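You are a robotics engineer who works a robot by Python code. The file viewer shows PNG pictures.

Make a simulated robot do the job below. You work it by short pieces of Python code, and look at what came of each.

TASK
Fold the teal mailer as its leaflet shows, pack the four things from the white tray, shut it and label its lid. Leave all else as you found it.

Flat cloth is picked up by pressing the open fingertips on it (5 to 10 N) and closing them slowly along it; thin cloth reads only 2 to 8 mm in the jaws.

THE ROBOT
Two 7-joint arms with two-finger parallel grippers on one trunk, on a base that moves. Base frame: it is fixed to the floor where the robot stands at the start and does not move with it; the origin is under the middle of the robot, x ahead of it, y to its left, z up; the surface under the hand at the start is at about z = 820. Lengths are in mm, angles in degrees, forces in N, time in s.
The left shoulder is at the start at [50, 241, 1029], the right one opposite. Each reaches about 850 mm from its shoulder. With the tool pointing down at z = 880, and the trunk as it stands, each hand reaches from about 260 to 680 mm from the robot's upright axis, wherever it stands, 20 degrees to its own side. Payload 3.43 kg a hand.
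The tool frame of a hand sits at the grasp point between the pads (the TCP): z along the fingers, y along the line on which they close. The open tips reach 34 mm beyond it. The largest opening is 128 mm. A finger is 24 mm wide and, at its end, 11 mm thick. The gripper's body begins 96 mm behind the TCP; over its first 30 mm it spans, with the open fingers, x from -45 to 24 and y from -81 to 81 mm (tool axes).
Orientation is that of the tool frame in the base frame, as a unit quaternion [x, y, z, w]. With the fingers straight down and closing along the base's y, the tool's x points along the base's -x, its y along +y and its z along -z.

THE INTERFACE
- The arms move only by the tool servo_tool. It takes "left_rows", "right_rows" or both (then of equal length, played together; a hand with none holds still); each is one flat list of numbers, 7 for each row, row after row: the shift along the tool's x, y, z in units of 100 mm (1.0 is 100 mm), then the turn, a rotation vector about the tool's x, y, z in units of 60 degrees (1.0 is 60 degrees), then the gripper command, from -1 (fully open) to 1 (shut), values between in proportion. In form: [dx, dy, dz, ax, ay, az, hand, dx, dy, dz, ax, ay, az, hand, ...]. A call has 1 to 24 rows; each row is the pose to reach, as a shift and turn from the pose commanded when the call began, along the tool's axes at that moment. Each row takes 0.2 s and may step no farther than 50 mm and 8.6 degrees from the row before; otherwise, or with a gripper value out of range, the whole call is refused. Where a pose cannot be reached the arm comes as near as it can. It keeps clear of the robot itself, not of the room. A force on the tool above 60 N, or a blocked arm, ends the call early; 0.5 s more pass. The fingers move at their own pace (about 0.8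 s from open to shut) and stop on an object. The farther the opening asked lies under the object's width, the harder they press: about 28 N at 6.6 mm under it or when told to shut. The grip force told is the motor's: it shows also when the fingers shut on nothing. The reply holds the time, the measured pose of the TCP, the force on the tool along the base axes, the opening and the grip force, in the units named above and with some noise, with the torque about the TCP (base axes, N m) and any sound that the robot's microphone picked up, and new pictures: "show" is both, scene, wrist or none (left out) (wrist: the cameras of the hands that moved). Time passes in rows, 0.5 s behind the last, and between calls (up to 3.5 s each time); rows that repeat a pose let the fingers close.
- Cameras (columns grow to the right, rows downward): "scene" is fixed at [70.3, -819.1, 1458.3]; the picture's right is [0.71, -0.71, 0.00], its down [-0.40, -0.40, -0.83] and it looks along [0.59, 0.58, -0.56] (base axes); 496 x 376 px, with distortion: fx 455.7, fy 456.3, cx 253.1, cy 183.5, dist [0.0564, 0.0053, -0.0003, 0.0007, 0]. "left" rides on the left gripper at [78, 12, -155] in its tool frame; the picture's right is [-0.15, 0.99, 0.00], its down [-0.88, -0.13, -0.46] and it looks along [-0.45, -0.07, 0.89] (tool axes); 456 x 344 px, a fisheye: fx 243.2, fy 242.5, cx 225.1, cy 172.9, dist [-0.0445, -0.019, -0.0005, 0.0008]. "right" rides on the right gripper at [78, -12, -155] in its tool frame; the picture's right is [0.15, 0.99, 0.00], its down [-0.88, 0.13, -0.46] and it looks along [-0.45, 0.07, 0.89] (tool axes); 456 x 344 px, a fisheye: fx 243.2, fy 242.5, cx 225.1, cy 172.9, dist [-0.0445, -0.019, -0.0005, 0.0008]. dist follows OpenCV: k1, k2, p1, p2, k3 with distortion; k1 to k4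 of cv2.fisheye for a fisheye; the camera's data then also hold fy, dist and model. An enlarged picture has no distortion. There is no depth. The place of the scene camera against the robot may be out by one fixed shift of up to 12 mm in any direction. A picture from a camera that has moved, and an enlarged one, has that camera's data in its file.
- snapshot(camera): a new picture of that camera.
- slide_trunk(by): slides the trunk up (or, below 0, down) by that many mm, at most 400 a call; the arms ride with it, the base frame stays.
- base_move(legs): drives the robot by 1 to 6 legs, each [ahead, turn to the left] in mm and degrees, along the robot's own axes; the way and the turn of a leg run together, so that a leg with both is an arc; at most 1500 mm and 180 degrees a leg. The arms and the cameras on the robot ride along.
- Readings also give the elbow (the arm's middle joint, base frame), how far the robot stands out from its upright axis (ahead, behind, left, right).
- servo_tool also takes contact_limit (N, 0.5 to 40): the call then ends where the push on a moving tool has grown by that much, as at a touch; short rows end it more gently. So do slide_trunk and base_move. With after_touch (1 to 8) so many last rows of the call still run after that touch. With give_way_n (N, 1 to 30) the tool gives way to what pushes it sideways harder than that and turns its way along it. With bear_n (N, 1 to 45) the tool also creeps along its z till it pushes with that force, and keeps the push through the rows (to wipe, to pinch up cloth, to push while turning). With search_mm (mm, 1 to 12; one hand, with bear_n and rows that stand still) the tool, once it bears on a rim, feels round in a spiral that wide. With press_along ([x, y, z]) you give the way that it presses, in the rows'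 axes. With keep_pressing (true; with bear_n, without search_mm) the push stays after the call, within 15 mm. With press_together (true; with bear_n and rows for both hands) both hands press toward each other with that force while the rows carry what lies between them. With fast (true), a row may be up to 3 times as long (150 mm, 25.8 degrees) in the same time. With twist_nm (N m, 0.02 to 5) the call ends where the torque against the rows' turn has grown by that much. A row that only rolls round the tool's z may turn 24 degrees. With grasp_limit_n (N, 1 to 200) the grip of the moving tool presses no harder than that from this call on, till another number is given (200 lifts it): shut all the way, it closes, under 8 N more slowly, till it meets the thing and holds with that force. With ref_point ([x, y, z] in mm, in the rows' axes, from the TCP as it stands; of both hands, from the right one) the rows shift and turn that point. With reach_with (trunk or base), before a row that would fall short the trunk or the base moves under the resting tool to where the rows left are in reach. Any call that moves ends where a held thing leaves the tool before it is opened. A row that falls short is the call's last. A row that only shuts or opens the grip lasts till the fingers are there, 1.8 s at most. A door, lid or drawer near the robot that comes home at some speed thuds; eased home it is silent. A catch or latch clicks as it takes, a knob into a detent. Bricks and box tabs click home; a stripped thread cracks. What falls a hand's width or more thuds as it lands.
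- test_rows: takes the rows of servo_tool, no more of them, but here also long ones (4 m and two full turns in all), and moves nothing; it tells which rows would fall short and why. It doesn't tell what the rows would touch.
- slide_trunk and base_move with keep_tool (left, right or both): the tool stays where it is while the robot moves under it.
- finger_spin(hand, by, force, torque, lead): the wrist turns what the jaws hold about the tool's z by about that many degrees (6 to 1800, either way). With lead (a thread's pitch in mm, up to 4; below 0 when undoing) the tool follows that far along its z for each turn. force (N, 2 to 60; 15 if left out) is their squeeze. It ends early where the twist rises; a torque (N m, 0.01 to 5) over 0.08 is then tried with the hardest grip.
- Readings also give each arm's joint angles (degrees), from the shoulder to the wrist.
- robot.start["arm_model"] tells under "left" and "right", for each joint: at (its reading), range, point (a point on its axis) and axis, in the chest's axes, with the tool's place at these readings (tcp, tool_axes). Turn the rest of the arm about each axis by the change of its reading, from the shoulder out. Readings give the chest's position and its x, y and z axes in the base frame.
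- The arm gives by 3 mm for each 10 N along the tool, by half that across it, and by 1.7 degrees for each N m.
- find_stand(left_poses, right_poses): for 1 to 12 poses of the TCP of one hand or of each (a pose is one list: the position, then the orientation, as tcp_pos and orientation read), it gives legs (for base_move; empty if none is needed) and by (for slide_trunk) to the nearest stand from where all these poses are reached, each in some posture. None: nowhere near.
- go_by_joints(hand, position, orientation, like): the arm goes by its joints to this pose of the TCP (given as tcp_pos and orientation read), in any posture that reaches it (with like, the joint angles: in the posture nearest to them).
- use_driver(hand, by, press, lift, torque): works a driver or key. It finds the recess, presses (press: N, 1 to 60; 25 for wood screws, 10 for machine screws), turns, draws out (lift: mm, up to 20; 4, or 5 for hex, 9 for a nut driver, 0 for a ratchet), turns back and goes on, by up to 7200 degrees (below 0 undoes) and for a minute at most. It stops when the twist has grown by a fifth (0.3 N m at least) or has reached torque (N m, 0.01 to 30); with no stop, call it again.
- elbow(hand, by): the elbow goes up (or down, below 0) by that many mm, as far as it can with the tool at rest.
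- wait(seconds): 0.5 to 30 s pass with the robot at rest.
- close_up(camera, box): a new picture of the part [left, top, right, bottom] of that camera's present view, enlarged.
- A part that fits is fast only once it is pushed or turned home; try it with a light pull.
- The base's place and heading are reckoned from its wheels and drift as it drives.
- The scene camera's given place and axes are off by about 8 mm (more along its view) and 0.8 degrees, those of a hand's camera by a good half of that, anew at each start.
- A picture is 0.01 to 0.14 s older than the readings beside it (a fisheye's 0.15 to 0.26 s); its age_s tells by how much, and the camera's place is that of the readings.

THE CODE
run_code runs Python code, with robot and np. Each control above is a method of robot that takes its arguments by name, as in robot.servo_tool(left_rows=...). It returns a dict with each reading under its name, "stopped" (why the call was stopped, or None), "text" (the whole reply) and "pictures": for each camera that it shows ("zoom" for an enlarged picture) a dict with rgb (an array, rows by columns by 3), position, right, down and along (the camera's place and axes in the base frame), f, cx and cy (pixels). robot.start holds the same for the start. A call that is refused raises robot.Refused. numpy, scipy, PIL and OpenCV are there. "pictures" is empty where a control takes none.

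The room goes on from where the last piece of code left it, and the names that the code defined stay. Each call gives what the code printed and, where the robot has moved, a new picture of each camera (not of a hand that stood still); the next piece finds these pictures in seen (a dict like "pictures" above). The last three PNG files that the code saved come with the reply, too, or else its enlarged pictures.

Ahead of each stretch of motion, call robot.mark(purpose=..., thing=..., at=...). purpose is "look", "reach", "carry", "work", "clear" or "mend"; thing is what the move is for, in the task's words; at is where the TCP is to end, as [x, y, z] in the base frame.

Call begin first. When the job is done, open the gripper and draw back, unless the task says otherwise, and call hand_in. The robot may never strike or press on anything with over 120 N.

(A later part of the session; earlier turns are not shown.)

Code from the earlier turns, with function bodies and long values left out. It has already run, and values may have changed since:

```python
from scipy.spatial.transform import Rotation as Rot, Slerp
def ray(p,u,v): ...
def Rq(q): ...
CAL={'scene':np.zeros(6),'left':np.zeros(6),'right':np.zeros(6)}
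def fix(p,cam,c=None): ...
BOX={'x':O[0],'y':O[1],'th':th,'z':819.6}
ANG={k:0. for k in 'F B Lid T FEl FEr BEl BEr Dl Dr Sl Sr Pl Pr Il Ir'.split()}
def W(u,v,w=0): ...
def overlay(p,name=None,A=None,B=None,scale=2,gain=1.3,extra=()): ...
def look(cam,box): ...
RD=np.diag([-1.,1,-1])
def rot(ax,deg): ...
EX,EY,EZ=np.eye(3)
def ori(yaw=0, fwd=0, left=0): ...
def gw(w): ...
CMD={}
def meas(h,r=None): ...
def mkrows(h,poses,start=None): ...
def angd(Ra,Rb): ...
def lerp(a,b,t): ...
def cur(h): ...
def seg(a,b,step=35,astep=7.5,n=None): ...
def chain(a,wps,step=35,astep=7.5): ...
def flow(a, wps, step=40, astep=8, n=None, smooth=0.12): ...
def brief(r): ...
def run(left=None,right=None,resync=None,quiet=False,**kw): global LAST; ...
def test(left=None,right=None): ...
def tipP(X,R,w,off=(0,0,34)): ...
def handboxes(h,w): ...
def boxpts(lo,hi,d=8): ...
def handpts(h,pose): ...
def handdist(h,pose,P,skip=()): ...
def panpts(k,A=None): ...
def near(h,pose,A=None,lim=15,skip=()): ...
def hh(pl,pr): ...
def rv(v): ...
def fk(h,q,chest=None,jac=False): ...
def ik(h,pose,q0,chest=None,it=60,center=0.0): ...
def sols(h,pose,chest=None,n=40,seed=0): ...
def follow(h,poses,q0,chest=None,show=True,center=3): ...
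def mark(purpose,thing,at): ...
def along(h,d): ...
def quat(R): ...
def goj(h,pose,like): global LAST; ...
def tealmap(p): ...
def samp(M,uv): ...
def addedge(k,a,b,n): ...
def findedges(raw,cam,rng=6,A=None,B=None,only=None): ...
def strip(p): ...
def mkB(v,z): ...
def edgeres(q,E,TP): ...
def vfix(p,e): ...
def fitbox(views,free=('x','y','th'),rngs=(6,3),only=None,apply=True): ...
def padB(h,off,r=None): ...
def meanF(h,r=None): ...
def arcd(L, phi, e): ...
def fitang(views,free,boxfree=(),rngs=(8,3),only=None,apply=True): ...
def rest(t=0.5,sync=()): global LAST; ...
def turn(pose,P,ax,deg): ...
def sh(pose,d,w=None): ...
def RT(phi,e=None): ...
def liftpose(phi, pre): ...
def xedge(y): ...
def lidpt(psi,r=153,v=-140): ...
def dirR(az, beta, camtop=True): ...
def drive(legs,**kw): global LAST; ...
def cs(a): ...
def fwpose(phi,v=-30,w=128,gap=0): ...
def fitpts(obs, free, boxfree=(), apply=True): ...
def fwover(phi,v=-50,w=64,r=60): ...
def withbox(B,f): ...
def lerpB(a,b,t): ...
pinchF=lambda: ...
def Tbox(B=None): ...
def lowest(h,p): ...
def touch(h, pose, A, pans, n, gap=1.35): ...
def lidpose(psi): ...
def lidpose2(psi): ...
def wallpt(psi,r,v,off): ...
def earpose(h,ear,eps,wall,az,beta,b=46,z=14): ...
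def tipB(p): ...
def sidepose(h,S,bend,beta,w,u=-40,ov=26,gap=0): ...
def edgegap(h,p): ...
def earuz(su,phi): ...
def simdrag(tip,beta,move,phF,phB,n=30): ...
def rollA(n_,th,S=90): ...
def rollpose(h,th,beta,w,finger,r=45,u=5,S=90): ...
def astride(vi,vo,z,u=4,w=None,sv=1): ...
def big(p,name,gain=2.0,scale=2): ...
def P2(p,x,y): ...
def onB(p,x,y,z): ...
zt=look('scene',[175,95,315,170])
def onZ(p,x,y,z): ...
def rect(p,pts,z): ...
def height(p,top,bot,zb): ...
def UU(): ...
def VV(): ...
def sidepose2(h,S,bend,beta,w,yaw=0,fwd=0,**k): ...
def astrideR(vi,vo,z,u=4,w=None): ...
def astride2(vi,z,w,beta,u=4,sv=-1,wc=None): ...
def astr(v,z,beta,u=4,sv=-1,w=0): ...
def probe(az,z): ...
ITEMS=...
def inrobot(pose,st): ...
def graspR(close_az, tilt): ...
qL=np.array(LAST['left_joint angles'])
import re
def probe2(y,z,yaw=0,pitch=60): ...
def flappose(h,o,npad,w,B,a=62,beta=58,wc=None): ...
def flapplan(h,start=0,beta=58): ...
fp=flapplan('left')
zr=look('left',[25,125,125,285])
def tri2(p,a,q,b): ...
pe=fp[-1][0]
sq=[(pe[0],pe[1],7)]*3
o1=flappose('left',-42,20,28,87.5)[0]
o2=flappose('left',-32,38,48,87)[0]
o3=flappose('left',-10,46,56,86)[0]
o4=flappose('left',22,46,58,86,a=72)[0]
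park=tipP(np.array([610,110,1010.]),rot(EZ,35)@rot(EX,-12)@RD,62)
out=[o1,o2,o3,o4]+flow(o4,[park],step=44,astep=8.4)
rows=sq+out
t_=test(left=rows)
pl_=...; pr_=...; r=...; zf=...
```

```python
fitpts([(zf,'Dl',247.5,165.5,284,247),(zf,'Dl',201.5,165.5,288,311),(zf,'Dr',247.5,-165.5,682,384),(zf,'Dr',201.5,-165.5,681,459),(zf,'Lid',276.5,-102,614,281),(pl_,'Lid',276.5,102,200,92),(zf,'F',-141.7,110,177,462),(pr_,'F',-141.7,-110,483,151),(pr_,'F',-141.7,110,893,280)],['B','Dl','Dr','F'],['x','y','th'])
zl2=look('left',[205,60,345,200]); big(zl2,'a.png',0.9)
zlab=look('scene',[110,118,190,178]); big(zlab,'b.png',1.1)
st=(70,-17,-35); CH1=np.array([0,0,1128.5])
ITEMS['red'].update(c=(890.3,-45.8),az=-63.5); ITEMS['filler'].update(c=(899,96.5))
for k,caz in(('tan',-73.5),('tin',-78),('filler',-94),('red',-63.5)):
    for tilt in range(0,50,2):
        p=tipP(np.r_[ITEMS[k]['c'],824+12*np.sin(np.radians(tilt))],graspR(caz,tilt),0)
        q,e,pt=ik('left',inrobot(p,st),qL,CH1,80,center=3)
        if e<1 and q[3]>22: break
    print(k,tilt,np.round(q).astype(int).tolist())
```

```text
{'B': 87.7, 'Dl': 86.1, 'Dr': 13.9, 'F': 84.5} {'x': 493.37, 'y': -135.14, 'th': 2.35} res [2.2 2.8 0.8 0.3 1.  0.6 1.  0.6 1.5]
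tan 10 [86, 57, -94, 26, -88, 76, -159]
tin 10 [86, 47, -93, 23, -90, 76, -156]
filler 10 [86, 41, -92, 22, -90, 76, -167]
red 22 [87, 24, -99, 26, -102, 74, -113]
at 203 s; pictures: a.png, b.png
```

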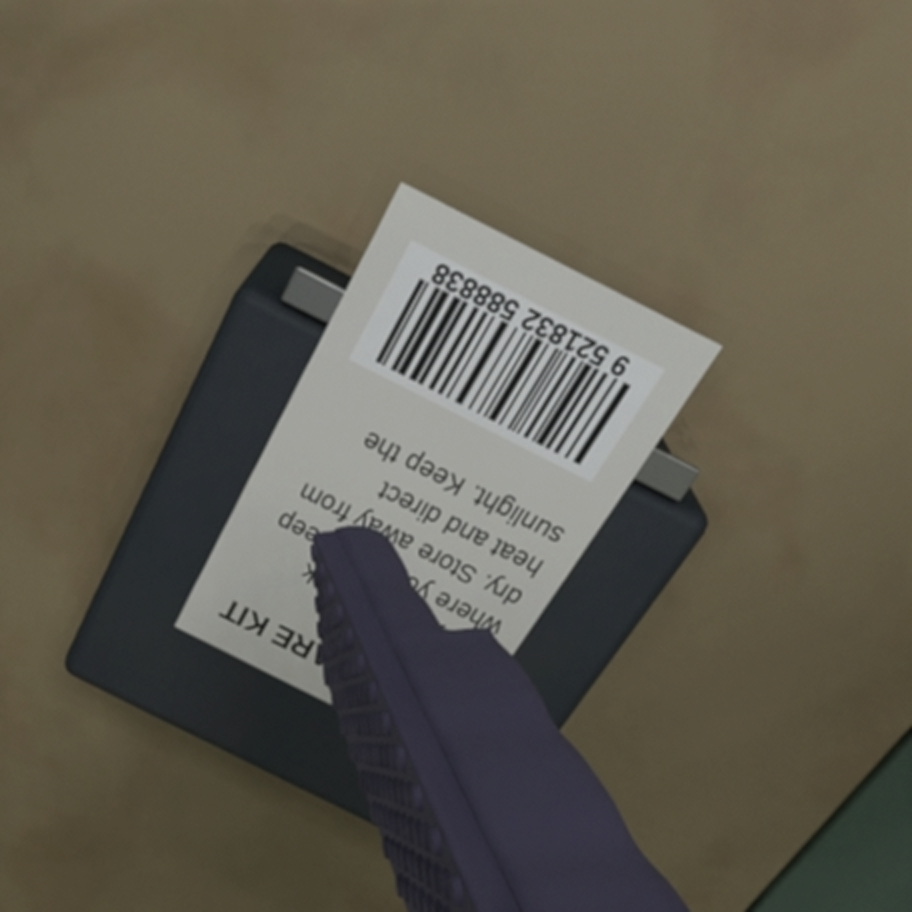

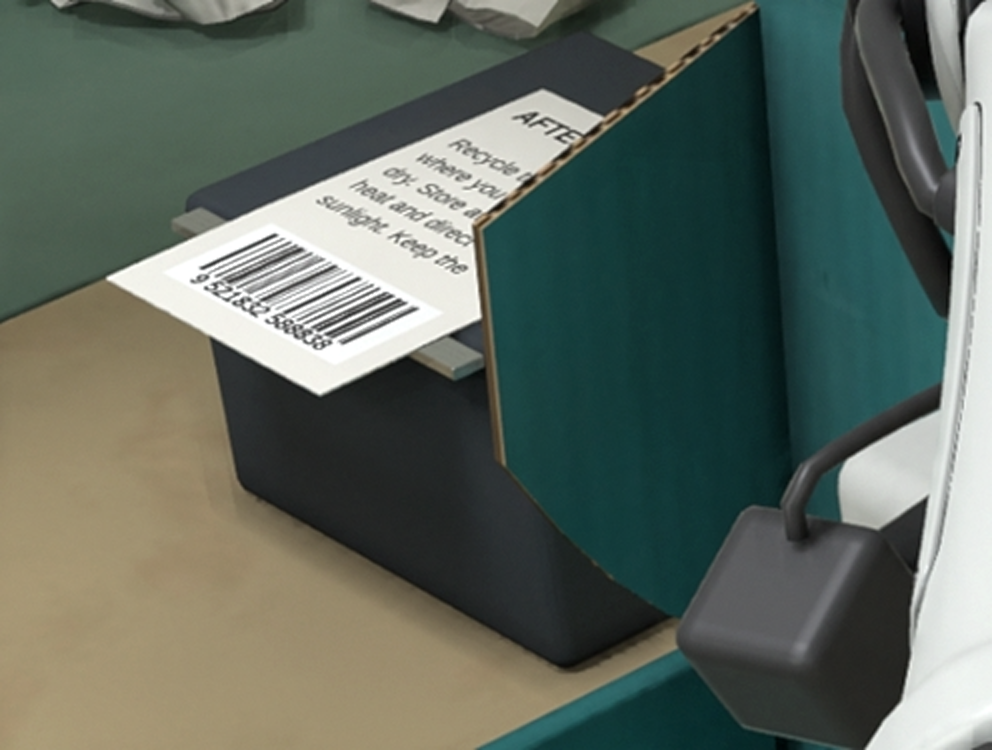

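```python
LAB={}
for k,a,b in(('nr',(402,182),(321,394)),('nl',(722,346),(106,278)),('barR',(297,267),(456,369)),('barL',(698,470),(172,221))): LAB[k]=tri2(zl2,a,zlab,b); print(k,LAB[k])
zz=(LAB['nr'][0][2]+LAB['nl'][0][2])/2
LAB['fr']=onZ(zl2,174,627,zz); LAB['fl']=onZ(zlab,543,89,zz); print(LAB['fr'],LAB['fl'])
rc=cur('right'); mr=meas('right')
rows=[sh(rc,EZ*4),sh(rc,EZ*7,w=30),sh(rc,EZ*8,w=34),sh(rc,EZ*12,w=34)]
mark('clear','teal mailer',mr[0]+EZ*105)
r=run(right=rows,quiet=True)
r=robot.slide_trunk(by=100,keep_tool='left'); LAST=r; brief(r)
for h in('left','right'): CMD[h]=meas(h)
c0=np.array(LAST['chest position']); c0[2]=0
print(near('right',cur('right'),lim=25))
```

```text
nr (array([542.3, 115.8, 893.1]), 1.6)
nl (array([537.7, 191.2, 893.4]), 1.3)
barR (array([567.5, 105.3, 892.7]), 1.8)
barL (array([561.1, 203.9, 893.3]), 1.3)
[655.710141   122.91809521 893.25      ] [653.03553846 199.12542308 893.25      ]
l tcp [ 606.2  114.4 1042.2] tipB [126.8 238.7 188.3] F [-0.6, 0.8, 0.3] M [0.04, -0.01, -0.01] w 61.9 0.0 J [104, 22, -86, 63, -80, 92, -102]
r tcp [ 497.2 -245.2  992.2] tipB [  -0.8 -110.4  137.5] F [0.5, 0.3, 0.4] M [0.02, 0.01, -0.01] w 33.7 0.1 J [105, 47, -92, 95, -79, 98, -134]
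chest position: [16.6, -0.3, 1127.2]|stops so far: 1, the hardest at 62 N | stopped: None
{}
at 206 s; pictures: scene, right
```

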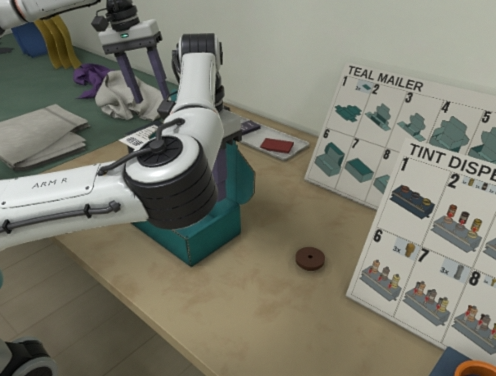

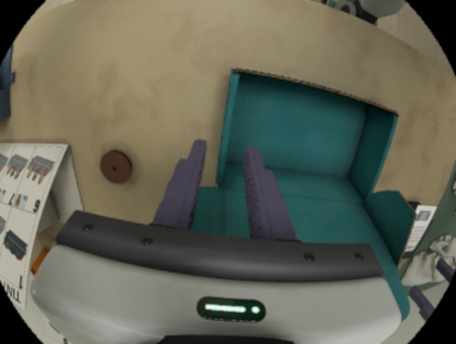

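```python
def probe2(y,z,yaw=0,pitch=60):
    R=rot(EZ,yaw)@rot(EY,pitch)@RD
    xs=list(range(200,-1,-10))
    way=[(c0+np.array([430,260,1000.]),RD,0),tipP(c0+np.array([260,max(y,120),z]),R,0)]+[tipP(c0+np.array([x,y,z]),R,0) for x in xs]
    t=robot.test_rows(left_rows=mkrows('left',way[:24]))['text']
    m=re.search(r'short: row ([\d, ]+)',t); bad=[int(v) for v in m.group(1).replace(' ','').split(',') if v] if m else []
    print(y,z,[xs[b-3] if b>=3 else -b for b in bad][:4],t[t.find('('):][:70])
for z in(760,800,830):
    for y in(120,180,200): probe2(y,z)
print(LAST['robot x, y, heading'],LAST['stands out'])
zb=look('right',[280,0,456,120]); big(zb,'a.png',1.2)
```

```text
120 760 [100, 90, 80, 70] (row 13: the arm would meet the robot's body; short by 11.0 mm and 0.0
180 760 [100, 90, 80, 70] (row 13: the arm would meet the robot's body; short by 11.0 mm and 0.0
200 760 [100, 90, 80, 70] (row 13: the arm would meet the robot's body; short by 11.0 mm and 0.0
120 800 [100, 90, 80, 70] (row 13: the arm would meet the robot's body; short by 11.0 mm and 0.0
180 800 [100, 90, 80, 70] (row 13: the arm would meet the robot's body; short by 11.0 mm and 0.0
200 800 [100, 90, 80, 70] (row 13: the arm would meet the robot's body; short by 11.0 mm and 0.0
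120 830 [100, 90, 80, 70] (row 13: the arm would meet the robot's body; short by 11.0 mm and 0.0
180 830 [100, 90, 80, 70] (row 13: the arm would meet the robot's body; short by 11.0 mm and 0.0
200 830 [100, 90, 80, 70] (row 13: the arm would meet the robot's body; short by 11.0 mm and 0.0
[15.9, 5.1, 0.1] [636.0, 280.0, 403.0, 518.0]
at 206 s; pictures: scene, a.png
```

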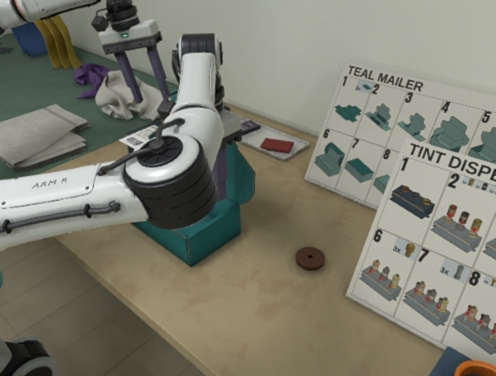

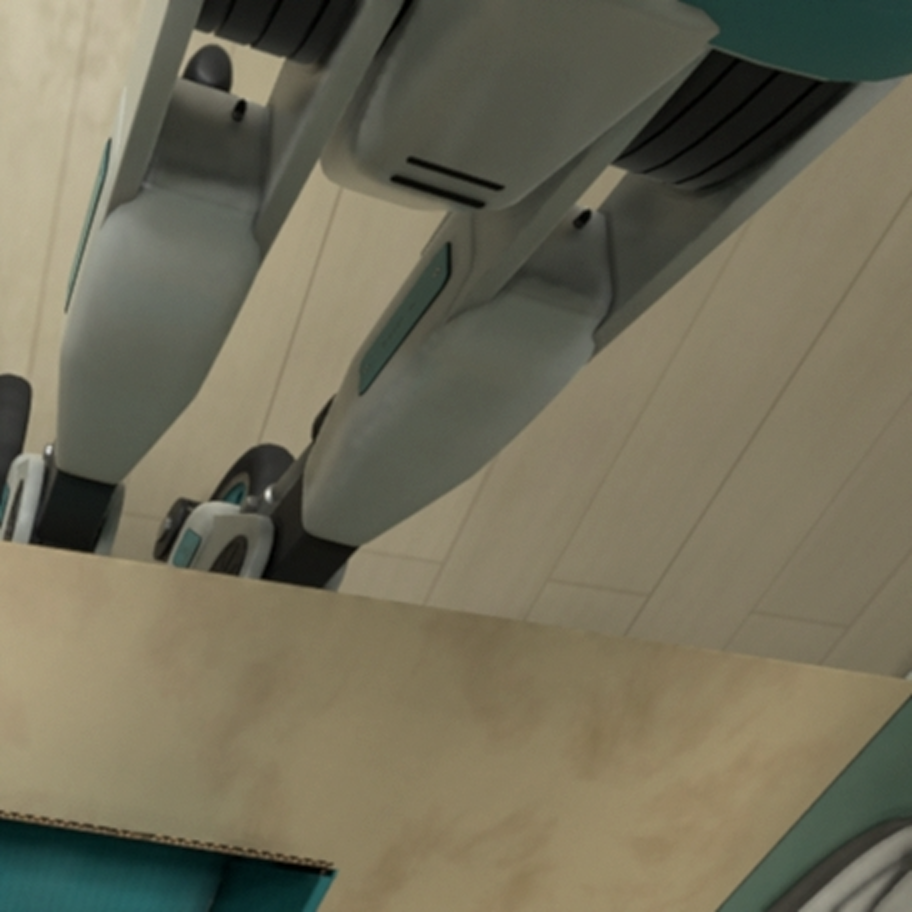

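```python
mark('reach','the four things in the white tray',meas('left')[0])
r=drive([[52,-35]],keep_tool='left')
rest(0.5,sync=('left','right'))
print(LAST['chest axes'],LAST['chest position'],LAST['robot x, y, heading'])
pl_=fix(robot.snapshot(camera='left')['pictures']['left'],'left'); overlay(pl_,'c.png',gain=1.4)
zf=look('scene',[105,70,305,270]); overlay(zf,'a.png',gain=1.5)
zl3=look('left',[205,60,345,200]); big(zl3,'b.png',0.9)
```

```text
l tcp [ 603.9  121.3 1043.2] tipB [124.9 245.7 189.3] F [0.5, 0.8, -0.1] M [0.02, 0.03, 0.01] w 61.9 0.0 J [107, 88, -78, 114, -79, 103, -81]
r tcp [ 323.7 -487.3  992.5] tipB [-184.4 -345.3  137.8] F [-0.4, 0.1, -0.6] M [-0.01, 0.01, 0.01] w 33.7 0.1 J [104, 47, -92, 95, -80, 98, -134]
chest position: [63.5, -16.0, 1127.7]|stops so far: 1, the hardest at 62 N | stopped: None
[62.7, -10.7, -34.0]
[[0.8279, -0.5609, 0.0], [0.5609, 0.8279, 0.0], [0.0, 0.0, 1.0]] [63.4, -16.1, 1127.7] [62.7, -10.7, -34.0]
at 213 s; pictures: scene, right, left, c.png, a.png, b.png
```

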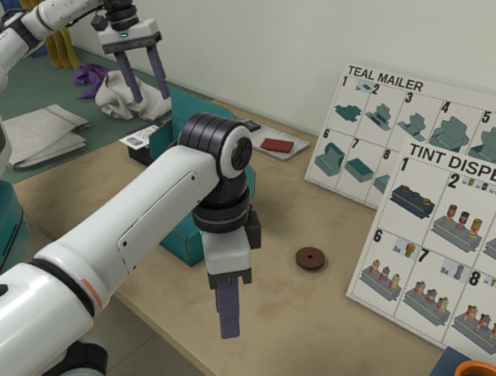

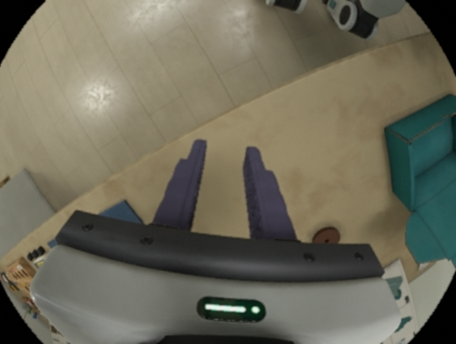

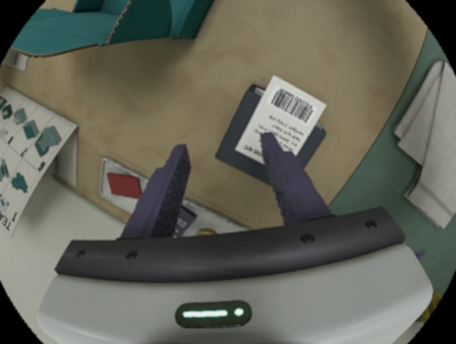

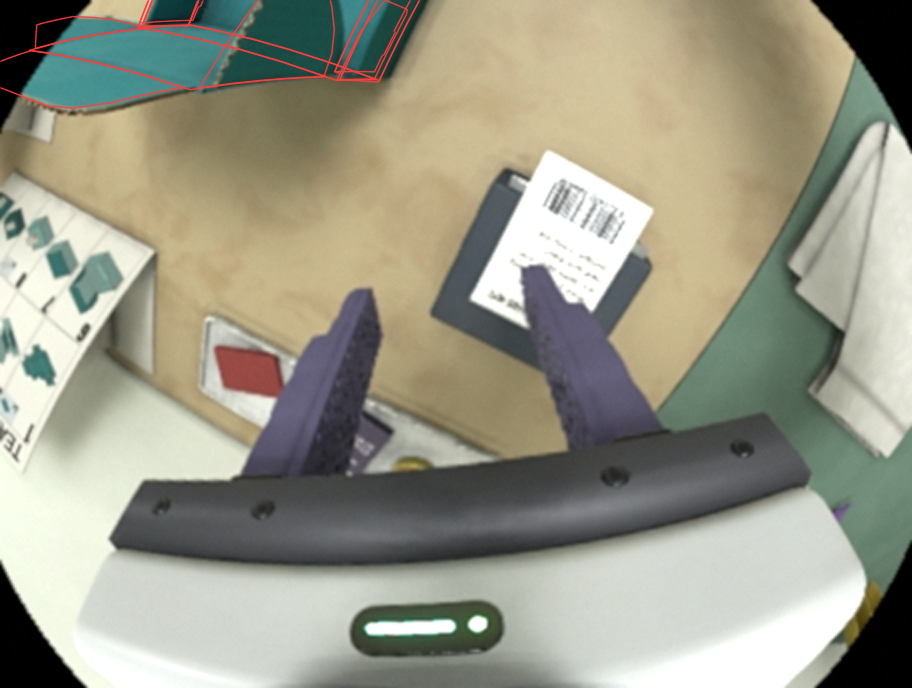

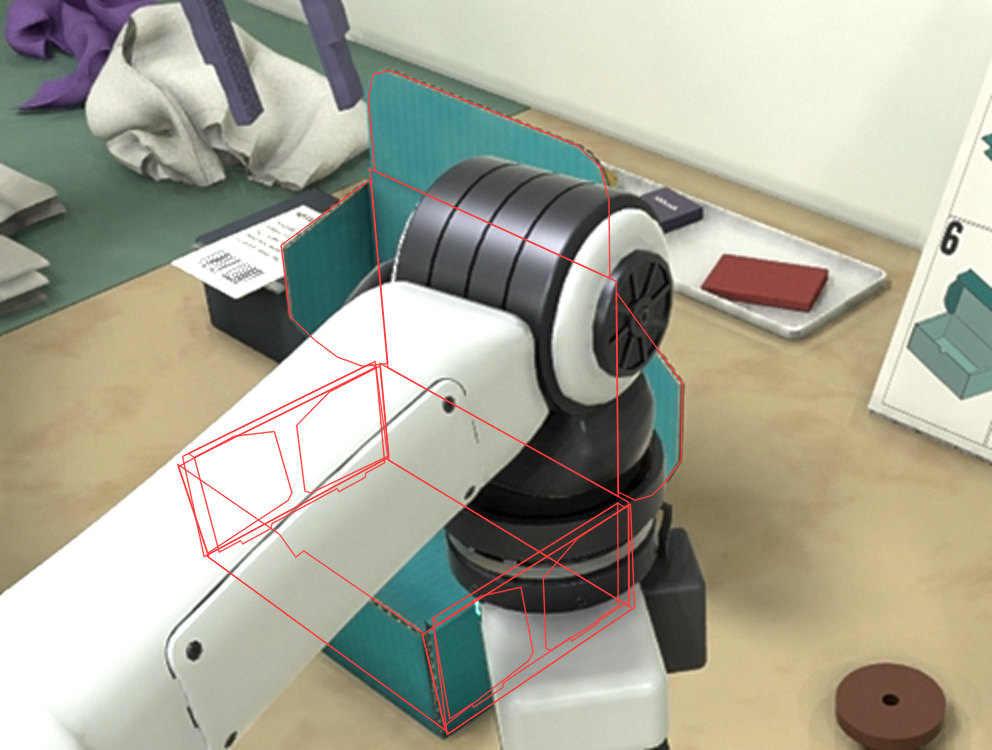

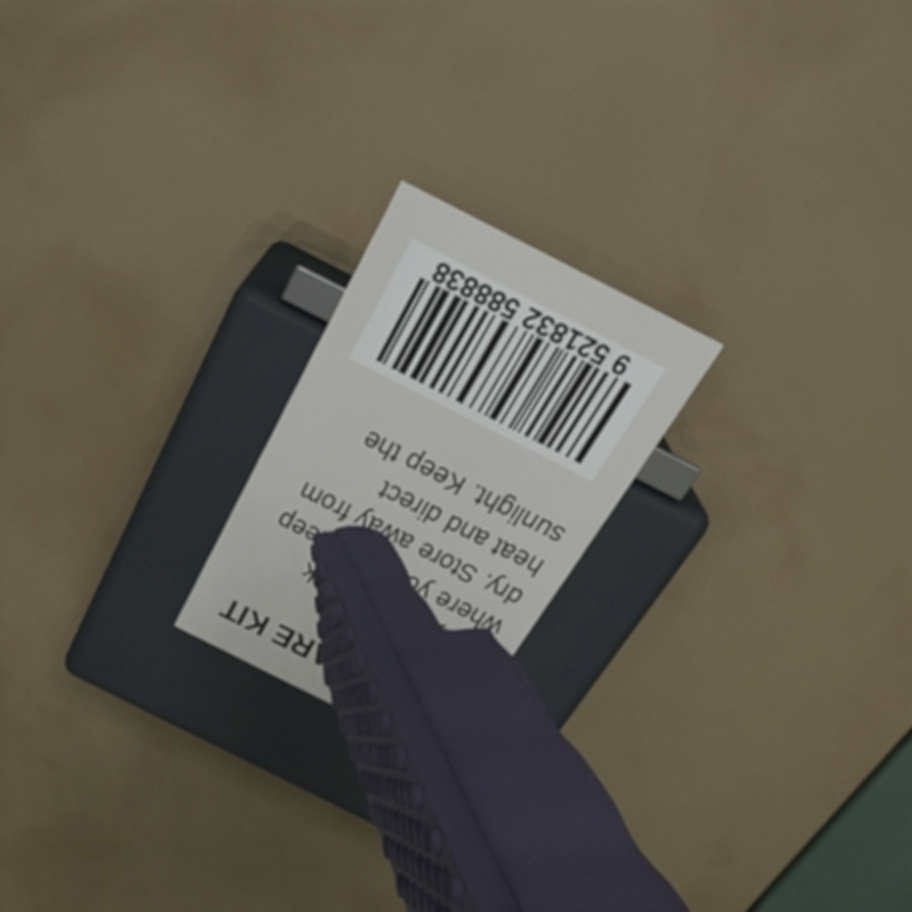

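```python
def camR(p): return np.c_[p['right'],p['down'],p['along']]
dR=camR(zl2)@camR(zl3).T; yaw=np.degrees(np.arctan2(dR[1,0],dR[0,0])); print('yaw',yaw,np.degrees(Rot.from_matrix(dR).as_rotvec()))
DR=rot(EZ,yaw); Dt=np.asarray(zl2['position'])-DR@np.asarray(zl3['position']); print(Dt,DR@np.array([63.4,-16.1,0])+Dt)
for a in((402,181),(723,345),(174,626)): print(DR@onZ(zl3,*a,893.2)+Dt)
print(LAB['nr'],LAB['nl'],LAB['fr'])
```

```text
yaw -0.6803481580411661 [-0.03902315  0.16847164 -0.68329489]
[0.61424462 0.41560618 0.49922186] [ 63.818603   -16.4360727    0.49922186]
[542.31062526 116.1921596  893.69922186]
[537.74345904 191.70674938 893.69922186]
[656.33885881 122.9969238  893.69922186]
(array([542.3, 115.8, 893.1]), 1.6) (array([537.7, 191.2, 893.4]), 1.3) [655.710141   122.91809521 893.25      ]
at 213 s; pictures: none, as the robot has not moved
```

```python
Dt[2]=0; DRIFT={'R':DR,'t':Dt}
def meas(h,r=None):
    r=r or LAST; return DRIFT['R']@np.array(r[h+'_tcp_pos'],float)+DRIFT['t'],DRIFT['R']@Rq(r[h+'_orientation'])
def fix(p,cam,c=None):
    c=CAL[cam] if c is None else c
    q=dict(p); M=np.stack([p['right'],p['down'],p['along']],1); P=p['position']+M@c[:3]
    M2=M@Rot.from_rotvec(np.radians(c[3:])).as_matrix()
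    if cam!='scene': P=DRIFT['R']@P+DRIFT['t']; M2=DRIFT['R']@M2
    q['position']=P; q['right'],q['down'],q['along']=M2.T; return q
def mark(purpose,thing,at): robot.mark(purpose=purpose,thing=thing,at=[float(round(v,1)) for v in DRIFT['R'].T@(np.asarray(at,float)-DRIFT['t'])])
for h in('left','right'): CMD[h]=meas(h)
def stand():
    c=DRIFT['R']@np.array(LAST['chest position'])+DRIFT['t']; x=DRIFT['R']@np.array(LAST['chest axes'][0]); return (c[0],c[1],np.degrees(np.arctan2(x[1],x[0]))),np.array([0,0,c[2]])
def followW(h,poses,show=True):
    st,ch=stand(); return follow(h,[inrobot(p,st) for p in poses],LAST[h+'_joint angles'],chest=ch,show=show)
print(stand())
ZT=822.5
def gpose(c,caz,tilt,w,zfloor,gap=1.0,back=0):
    # the finger's lowest corner gap above the floor, the pad's patch centred on c
    R=graspR(caz,tilt); s=np.sin(np.radians(tilt)); d=rot(EZ,caz+90)@EX
    return tipP(np.r_[c,zfloor+gap+12*s]+d*(min(6,tilt*0.22)-back),R,w)
GS={'tan':dict(caz=-73.5,tilt=13,w=78.6,uv=(-29,42),pyaw=0),'filler':dict(caz=-96.5,tilt=13,w=47.8,uv=(-20,-53),pyaw=-90),'tin':dict(caz=-75,tilt=13,w=53.5,uv=(34,-55),pyaw=0),'red':dict(caz=-63.5,tilt=28,w=84.4,uv=(28,36),pyaw=0)}
def placepose(k,w=None):
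    g=GS[k]; return gpose(W(*g['uv'])[:2],-90+BOX['th']+g['pyaw'],g['tilt'],w or g['w']+7,822.05)
for k,g in GS.items():
    gp=gpose(ITEMS[k]['c'],g['caz'],g['tilt'],g['w']+10,ZT); pp=placepose(k)
    print(k,near('left',pp,lim=14))
    followW('left',[sh(gp,-gp[1][:,2]*70),gp,sh(pp,EZ*90),pp])
GS['filler']['pyaw']=90; pp=placepose('filler'); print(near('left',pp,lim=14)); followW('left',[sh(pp,EZ*90),pp]); GS['filler']['pyaw']=-90
```

```text
((np.float64(63.818603002845926), np.float64(-16.436072697817316), np.float64(-34.79788146474846)), array([   0. ,    0. , 1127.7]))
tan {'base': (2.6, 'fing'), 'FEl': (8.6, 'fing'), 'Sl': (11.2, 'fing'), 'Pl': (5.2, 'fing'), 'Il': (5.2, 'fing')}
[506 683 928] [  93   64  -89   43  -99   83 -150] err 0.0/0.0 elbow [ 202.  512. 1137.]
[515 695 859] [  84   59  -88   31  -94   74 -156] err 0.0/0.0 elbow [ 227.  496. 1111.]
[368 161 949] [107  40 -96 128 -88  93 -56] err 0.0/0.0 elbow [ 289.  427. 1197.]
[368 161 859] [  98   39 -107  129 -103   85  -52] err 0.0/0.0 elbow [ 302.  420. 1157.]
filler {'base': (2.6, 'fing'), 'F': (8.2, 'fing'), 'Lid': (13.1, 'body')}
[603 560 928] [  94   50  -91   41  -94   81 -161] err 0.0/0.0 elbow [ 264.  466. 1141.]
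[617 567 859] [  86   43  -90   27  -92   73 -167] err 0.0/0.0 elbow [ 288.  439. 1110.]
[434  97 949] [  98   39  -89  113  -87   81 -159] err 0.0/0.0 elbow [ 300.  422. 1162.]
[434  97 859] [  90   39  -97  113  -98   71 -157] err 0.0/0.0 elbow [ 303.  421. 1125.]
tin {'base': (2.5, 'fing'), 'BEr': (7.8, 'fing'), 'Sr': (10.8, 'fing'), 'Pr': (4.8, 'fing'), 'Ir': (4.8, 'fing')}
[569 612 928] [  94   54  -92   40  -97   82 -144] err 0.0/0.0 elbow [ 249.  480. 1142.]
[579 624 859] [  86   48  -91   27  -94   74 -150] err 0.0/0.0 elbow [ 273.  457. 1111.]
[477 121 949] [ 105   28 -100  102  -89   89  -70] err 0.0/0.0 elbow [ 324.  368. 1200.]
[477 121 859] [  97   27 -106  102  -98   81  -67] err 0.0/0.0 elbow [ 334.  364. 1158.]
red {'base': (3.3, 'fing'), 'FEl': (12.5, 'fing'), 'BEl': (12.1, 'fing'), 'Dl': (-0.3, 'body'), 'Pl': (8.3, 'fing'), 'Il': (8.3, 'fing')}
[675 410 921] [  95   30 -101   47 -109   81  -99] err 0.0/0.0 elbow [ 328.  378. 1146.]
[691 439 859] [  87   24 -100   31 -108   72 -107] err 0.0/0.0 elbow [ 340.  352. 1108.]
[413 187 949] [ 111   37 -105  128 -101   94  -54] err 0.0/0.0 elbow [ 293.  414. 1216.]
[413 187 859] [ 101   34 -115  127 -115   88  -47] err 0.0/0.0 elbow [ 312.  402. 1172.]
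{'base': (2.6, 'fing'), 'F': (8.2, 'fing'), 'Lid': (13.1, 'body'), 'Dr': (12.1, 'body')}
[439  90 949] [ 109   17 -106   88  -69   94   14] err 0.0/0.0 elbow [ 338.  314. 1219.]
[439  90 859] [  99   16 -110   88  -77   86   16] err 0.0/0.0 elbow [ 350.  310. 1170.]
at 213 s; pictures: none, as the robot has not moved
```

```python
GS['tan']['uv']=(-29,39); GS['tin']['uv']=(34,-53); GS['red'].update(uv=(28,37),back=10)
def placepose(k,w=None):
    g=GS[k]; return gpose(W(*g['uv'])[:2],-90+BOX['th']+g['pyaw'],g['tilt'],w or g['w']+6,822.05,back=g.get('back',0))
def grasppose(k,extra=10,gap=1.0):
    g=GS[k]; return gpose(ITEMS[k]['c'],g['caz'],g['tilt'],g['w']+extra,ZT,gap,back=g.get('back',0))
print(near('left',placepose('red'),lim=14))
gp=grasppose('tan',12); pre=sh(gp,-gp[1][:,2]*50)
rows=flow(cur('left'),[sh(pre,-gp[1][:,2]*45),pre],step=46)
t_=test(left=rows)
if 'every row' in t_['text']:
    mark('reach','tan block from the white tray',gp[0])
    r=run(left=rows); rest(0.5)
    zi=look('left',[135,70,325,260]); big(zi,'a.png',1.1)
    pl_=fix(robot.snapshot(camera='left')['pictures']['left'],'left'); big(pl_,'b.png',1.1)
```

```text
{'base': (3.3, 'fing'), 'FEl': (11.8, 'fing'), 'BEl': (11.8, 'fing'), 'Dl': (8.6, 'body'), 'Sl': (13.8, 'fing'), 'Pl': (7.8, 'fing'), 'Il': (7.8, 'fing')}
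every row is in reach
left err [-1.2  0.5 -1.1] 0.33
l tcp [871.8 257.7 906.9] tipB [401.5 379.   53. ] F [-0.6, 0.4, 0.0] M [-0.01, 0.03, 0.0] w 89.6 0.0 J [90, 63, -87, 40, -98, 80, -151]
r tcp [ 318.4 -490.8  992.5] tipB [-189.7 -348.5  137.8] F [0.4, 0.7, -0.7] M [0.01, -0.03, -0.03] w 33.7 0.0 J [104, 47, -92, 95, -80, 98, -134]
left joints allow a turn about the tool's z of: [20.0, -320.0]|chest position: [64.3, -13.7, 1127.7]|stops so far: 1, the hardest at 62 N | stopped: None
at 216 s; pictures: scene, left, a.png, b.png
```

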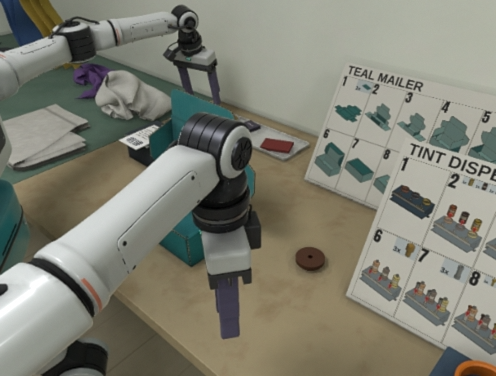

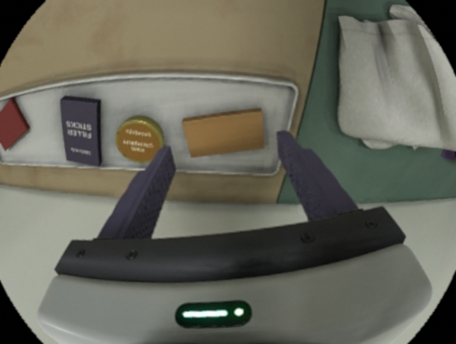

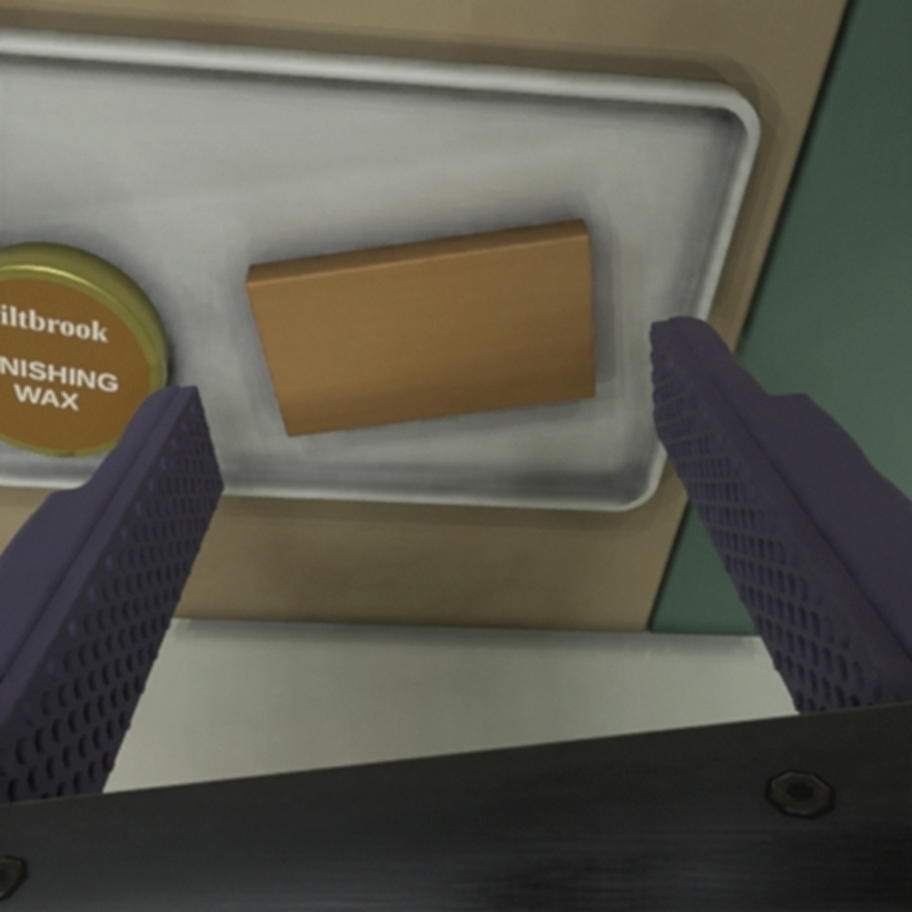

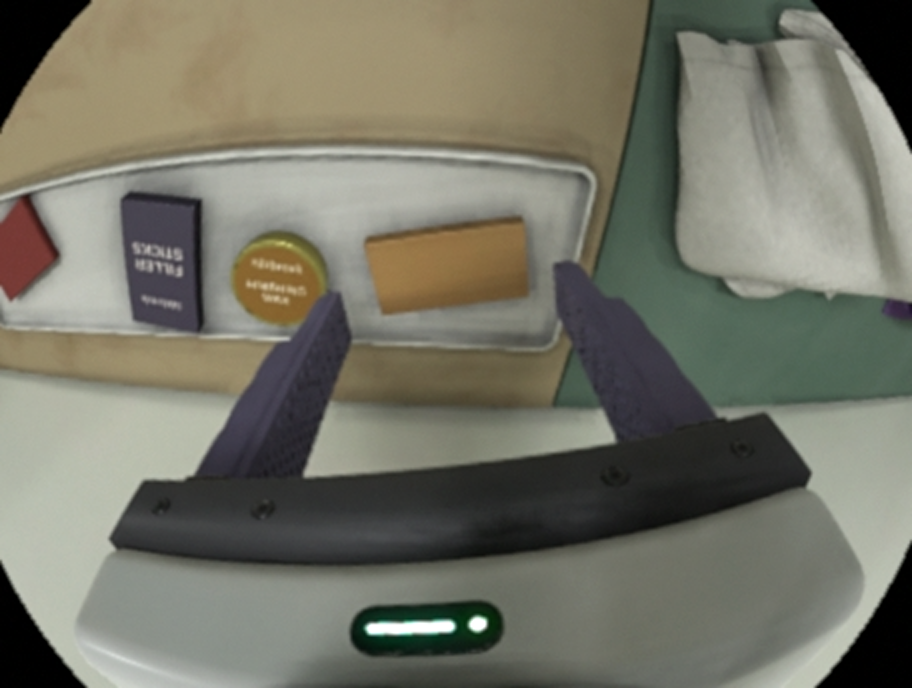

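```python
for a,b in(((247,284),(271,271)),((589,234),(128,235)),((595,396),(184,198)),((288,436),(325,231)),((251,266),(273,285)),((584,219),(129,249))): print(tri2(zi,a,zt,b))
P=rect(zi,[(247,284),(589,234),(595,396),(288,436)],831.5)
zj=look('left',[50,80,180,190]); big(zj,'a.png',1.2)
```

```text
(array([879.3, 220.8, 829.4]), 1.7)
(array([856.8, 296.5, 830.1]), 3.2)
(array([900. , 309.5, 829.9]), 3.3)
(array([921.5, 232.9, 830.4]), 2.4)
(array([879. , 220.7, 822.2]), 3.1)
(array([856.3, 296.2, 823.3]), 3.4)
c [887.1 265.2 831.5] L1 79.0 106.4 L2 44.1 16.2
at 216 s; pictures: a.png
```

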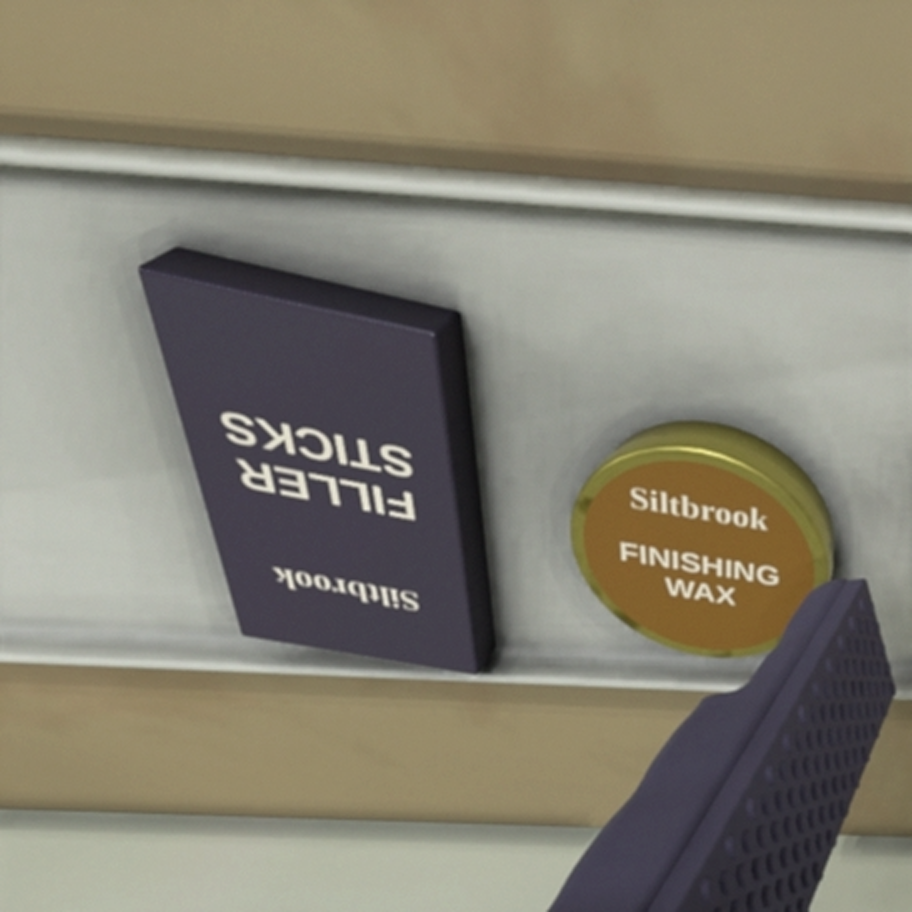

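```python
ZT=822.6
P=rect(zi,[(247,284),(589,234),(595,396),(288,436)],830); ITEMS['tan']['c']=tuple(P.mean(0)[:2]); GS['tan'].update(caz=-73.7,w=79.5)
P=rect(zj,[(140,268),(436,335),(477,673),(243,634)],833.5); ITEMS['filler']['c']=tuple(P.mean(0)[:2])
print(tri2(zj,(140,268),zt,(445,383)),tri2(zj,(477,673),zt,(537,287)),tri2(zj,(698,552),zt,(383,271)))
ITEMS['tin']['c']=tuple(onZ(zj,698,552,838)[:2]); print(ITEMS['tin'])
CMD['left']=meas('left')
gp=grasppose('tan',11,gap=0.8)
rows=[lerp(cur('left'),gp,t) for t in(0.35,0.72,0.93,1)]
rows=[(p,R,gp[2]) for p,R,w in rows]+[gp,(gp[0],gp[1],0)]
t_=test(left=rows)
if 'every row' in t_['text']:
    r=run(left=rows,grasp_limit_n=15)
    zi2=look('left',[135,70,325,260]); big(zi2,'a.png',1.1)
```

```text
c [888.  265.4 830. ] L1 79.6 106.4 L2 44.4 16.2
c [899.1 101.5 833.5] L1 49.0 83.6 L2 83.4 -6.5
(array([856.1,  80.6, 832.6]), 1.7) (array([946.5, 119.3, 831.4]), 2.4) (array([904.1, 174.1, 835.2]), 4.0)
{'c': (np.float64(899.9081230434151), np.float64(175.87528918368352)), 'L': 53.5, 'Wd': 53.5, 'h': 14.5, 'az': -90}
every row is in reach
left err [ 0.3 -0.4  1.2] 0.39
l tcp [883.7 263.6 860.4] tipB [413.9 384.1   6.6] F [1.3, 0.3, 0.4] M [-0.01, -0.03, 0.0] w 79.1 13.3 J [84, 59, -86, 31, -95, 74, -157]
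r tcp [ 318.4 -490.9  992.4] tipB [-189.7 -348.6  137.7] F [-0.3, -0.2, -0.6] M [-0.03, -0.02, 0.01] w 33.7 0.0 J [104, 47, -92, 95, -80, 98, -134]
left joints allow a turn about the tool's z of: [10.0, -330.0]|chest position: [64.4, -13.8, 1127.7]|stops so far: 1, the hardest at 62 N | stopped: None
at 218 s; pictures: scene, left, a.png
```

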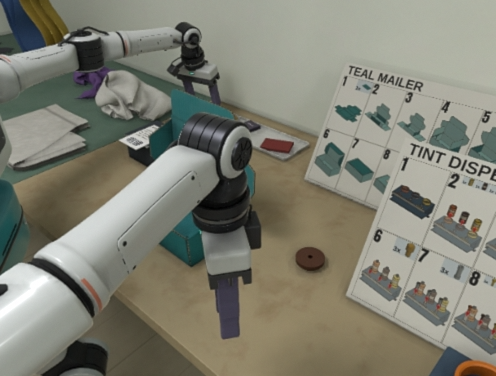

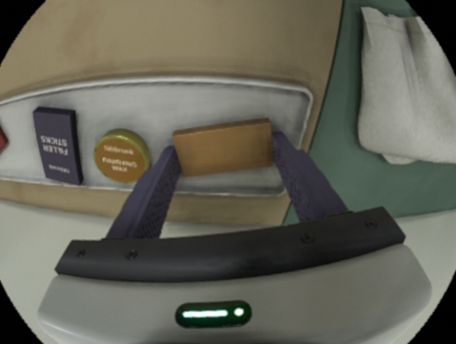

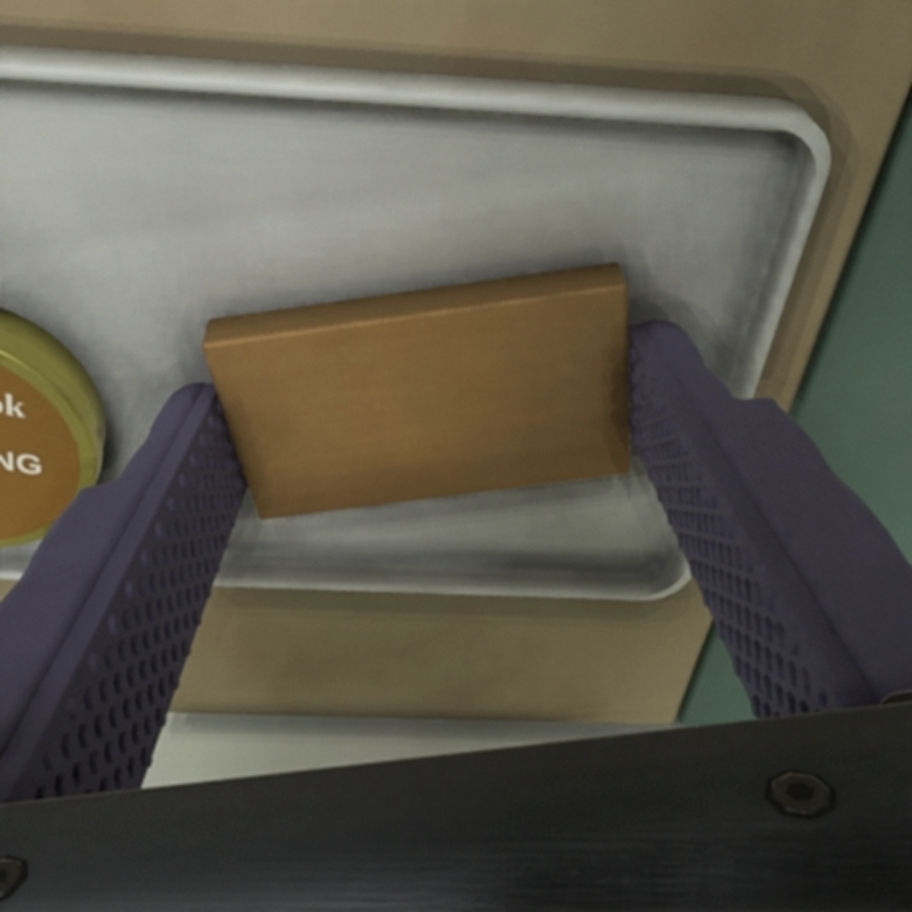

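```python
DISP=np.array([[x,y,z] for x in np.linspace(537,690,16) for y in np.linspace(95,215,13) for z in(894,)])
def check(rows,h='left',lim=14,A=None):
    for i,p in enumerate(rows):
        n_=near(h,p,A,lim=lim); d=handdist(h,p,DISP)
        if n_ or d[0]<25: print(i,tipB(p),n_,'disp',d)
def carry(k,gap):
    g=GS[k]; c=cur('left'); pp=sh(placepose(k),EZ*(gap-1.0),w=0); top=sh(pp,EZ*88)
    def via(x,y,z,t): return tipP(np.array([x,y,z]),lerp(c,pp,t)[1],0)
    tip=c[0]+c[1][:,2]*34
    return c,pp,top,via,tip
c,pp,top,via,tip=carry('tan',2.0)
rows=flow(c,[sh(c,-c[1][:,2]*45),via(780,225,935,0.2),via(610,140,942,0.55),via(475,65,935,0.9),via(452,-40,922,1),top],step=46)
print(len(rows)); check(rows)
t_=test(left=rows)
if 'every row' in t_['text']:
    mark('carry','tan block into the mailer',pp[0])
    r=run(left=rows); rest(0.5)
    pl_=fix(robot.snapshot(camera='left')['pictures']['left'],'left'); overlay(pl_,'b.png',gain=1.5)
```

```text
19
left hand would fall short: row 14, 15 (row 14: joint 4 at its end (1 is at the shoulder); short by 31.0 mm and 1.0 degrees; another posture of the arm reaches the last pose; with reach_with the robot looks for a place from which the rows are in reach)
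at 218 s; pictures: scene
```

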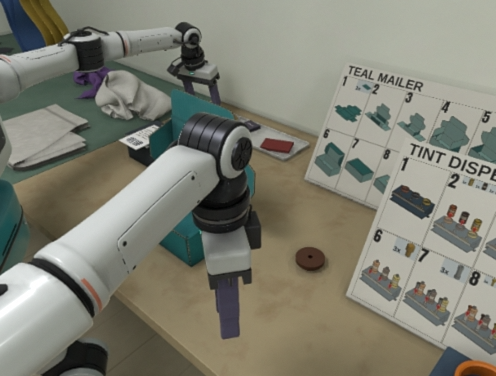

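```python
def carry(k,gap):
    g=GS[k]; c=cur('left'); pp=sh(placepose(k),EZ*(gap-1.0),w=0); top=sh(pp,EZ*88)
    def via(x,y,z,t,dt=0):
        R=lerp(c,pp,t)[1]; return tipP(np.array([x,y,z]),rot(EY,dt)@R,0)
    return c,pp,top,via
c,pp,top,via=carry('tan',2.0)
rows=flow(c,[sh(c,-c[1][:,2]*45),via(780,225,935,0.2),via(610,130,942,0.55,6),via(482,55,935,0.9,12),via(460,-35,925,1,8),top],step=46)
print(len(rows)); check(rows)
t_=test(left=rows)
if 'every row' in t_['text']:
    mark('carry','tan block into the mailer',pp[0])
    r=run(left=rows); rest(0.5)
    pl_=fix(robot.snapshot(camera='left')['pictures']['left'],'left'); overlay(pl_,'b.png',gain=1.5)
```

```text
18
every row is in reach
left err [-0.8  0.7  1.1] 0.21
l tcp [457.2 -96.8 949. ] tipB [-26.8  39.8  95.2] F [-0.3, 0.4, 0.2] M [0.0, -0.03, 0.01] w 79.1 13.6 J [100, 40, -89, 128, -90, 99, -56]
r tcp [ 318.5 -490.7  992.6] tipB [-189.6 -348.4  137.9] F [0.8, -0.4, 0.4] M [-0.03, 0.03, -0.01] w 33.7 0.1 J [104, 47, -92, 95, -80, 99, -134]
left joints allow a turn about the tool's z of: [110.0, -230.0]|chest position: [63.9, -15.3, 1126.5]|stops so far: 1, the hardest at 62 N | stopped: None
at 223 s; pictures: scene, left, b.png
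```

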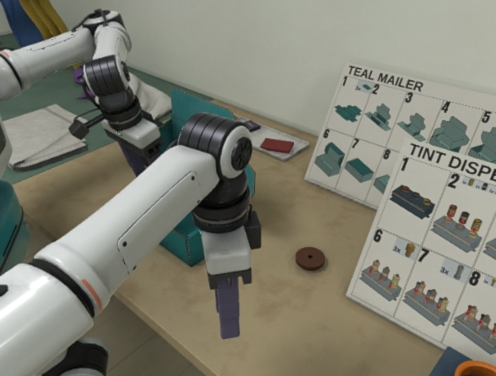

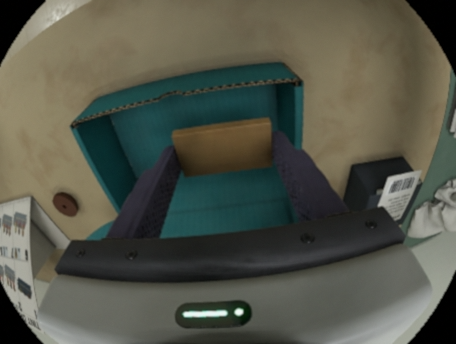

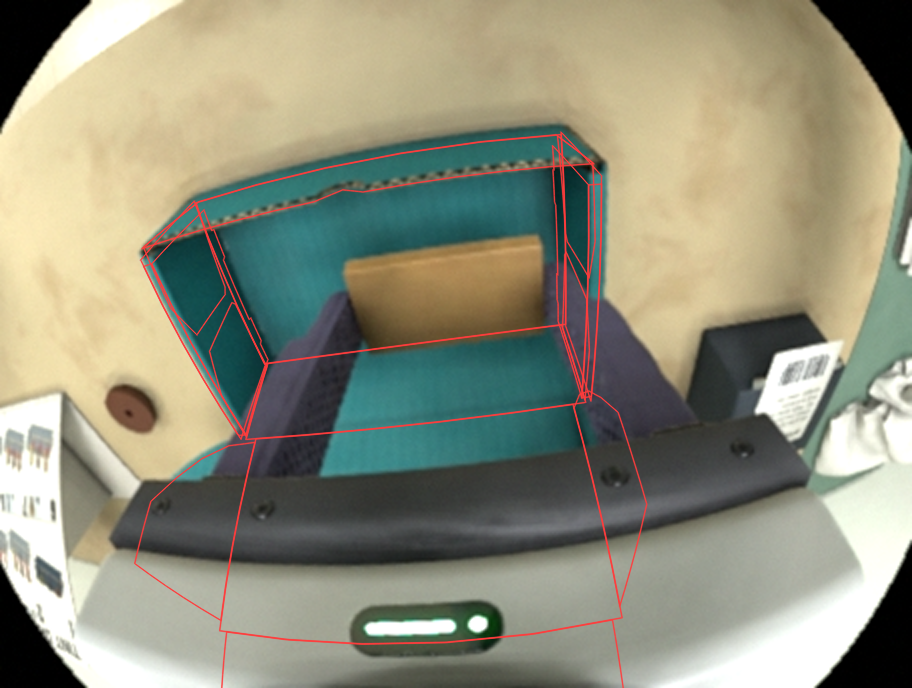

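```python
fitpts([(pl_,'base',-70.3,114.3,567,125),(pl_,'base',-70.3,-114.3,193,199),(pl_,'F',-141.7,110,598,161),(pl_,'F',-141.7,-110,146,249),(pl_,'F',-131,0,345,186)],['F'],['x','y','th'])
overlay(pl_,'b.png',gain=1.5)
def setdown(k,gap):
    CMD['left']=meas('left'); c=cur('left')
    pp=sh(placepose(k),EZ*(gap-1.0-0.3),w=0); print(near('left',sh(pp,EZ*0,w=GS[k]['w']+6),lim=9))
    rows=[lerp(c,pp,t) for t in(0.25,0.6,0.86,0.97,1)]
    r=run(left=rows,quiet=True); print('F',meanF('left').round(1),r['left_gripper_width'],(meas('left')[0]-pp[0]).round(1)); return pp
pp=setdown('tan',2.0)
pl_=fix(robot.snapshot(camera='left')['pictures']['left'],'left'); overlay(pl_,'c.png',gain=1.5)
```

```text
{'F': 86.6} {'x': 490.37, 'y': -132.42, 'th': 2.98} res [0.6 0.9 0.4 0.7 0.9]
{'base': (3.3, 'fing'), 'Pl': (8.2, 'fing'), 'Il': (8.2, 'fing')}
F [0.4 0.6 1.1] 79.1 [0.5 1.2 0.3]
at 224 s; pictures: scene, left, b.png, c.png
```

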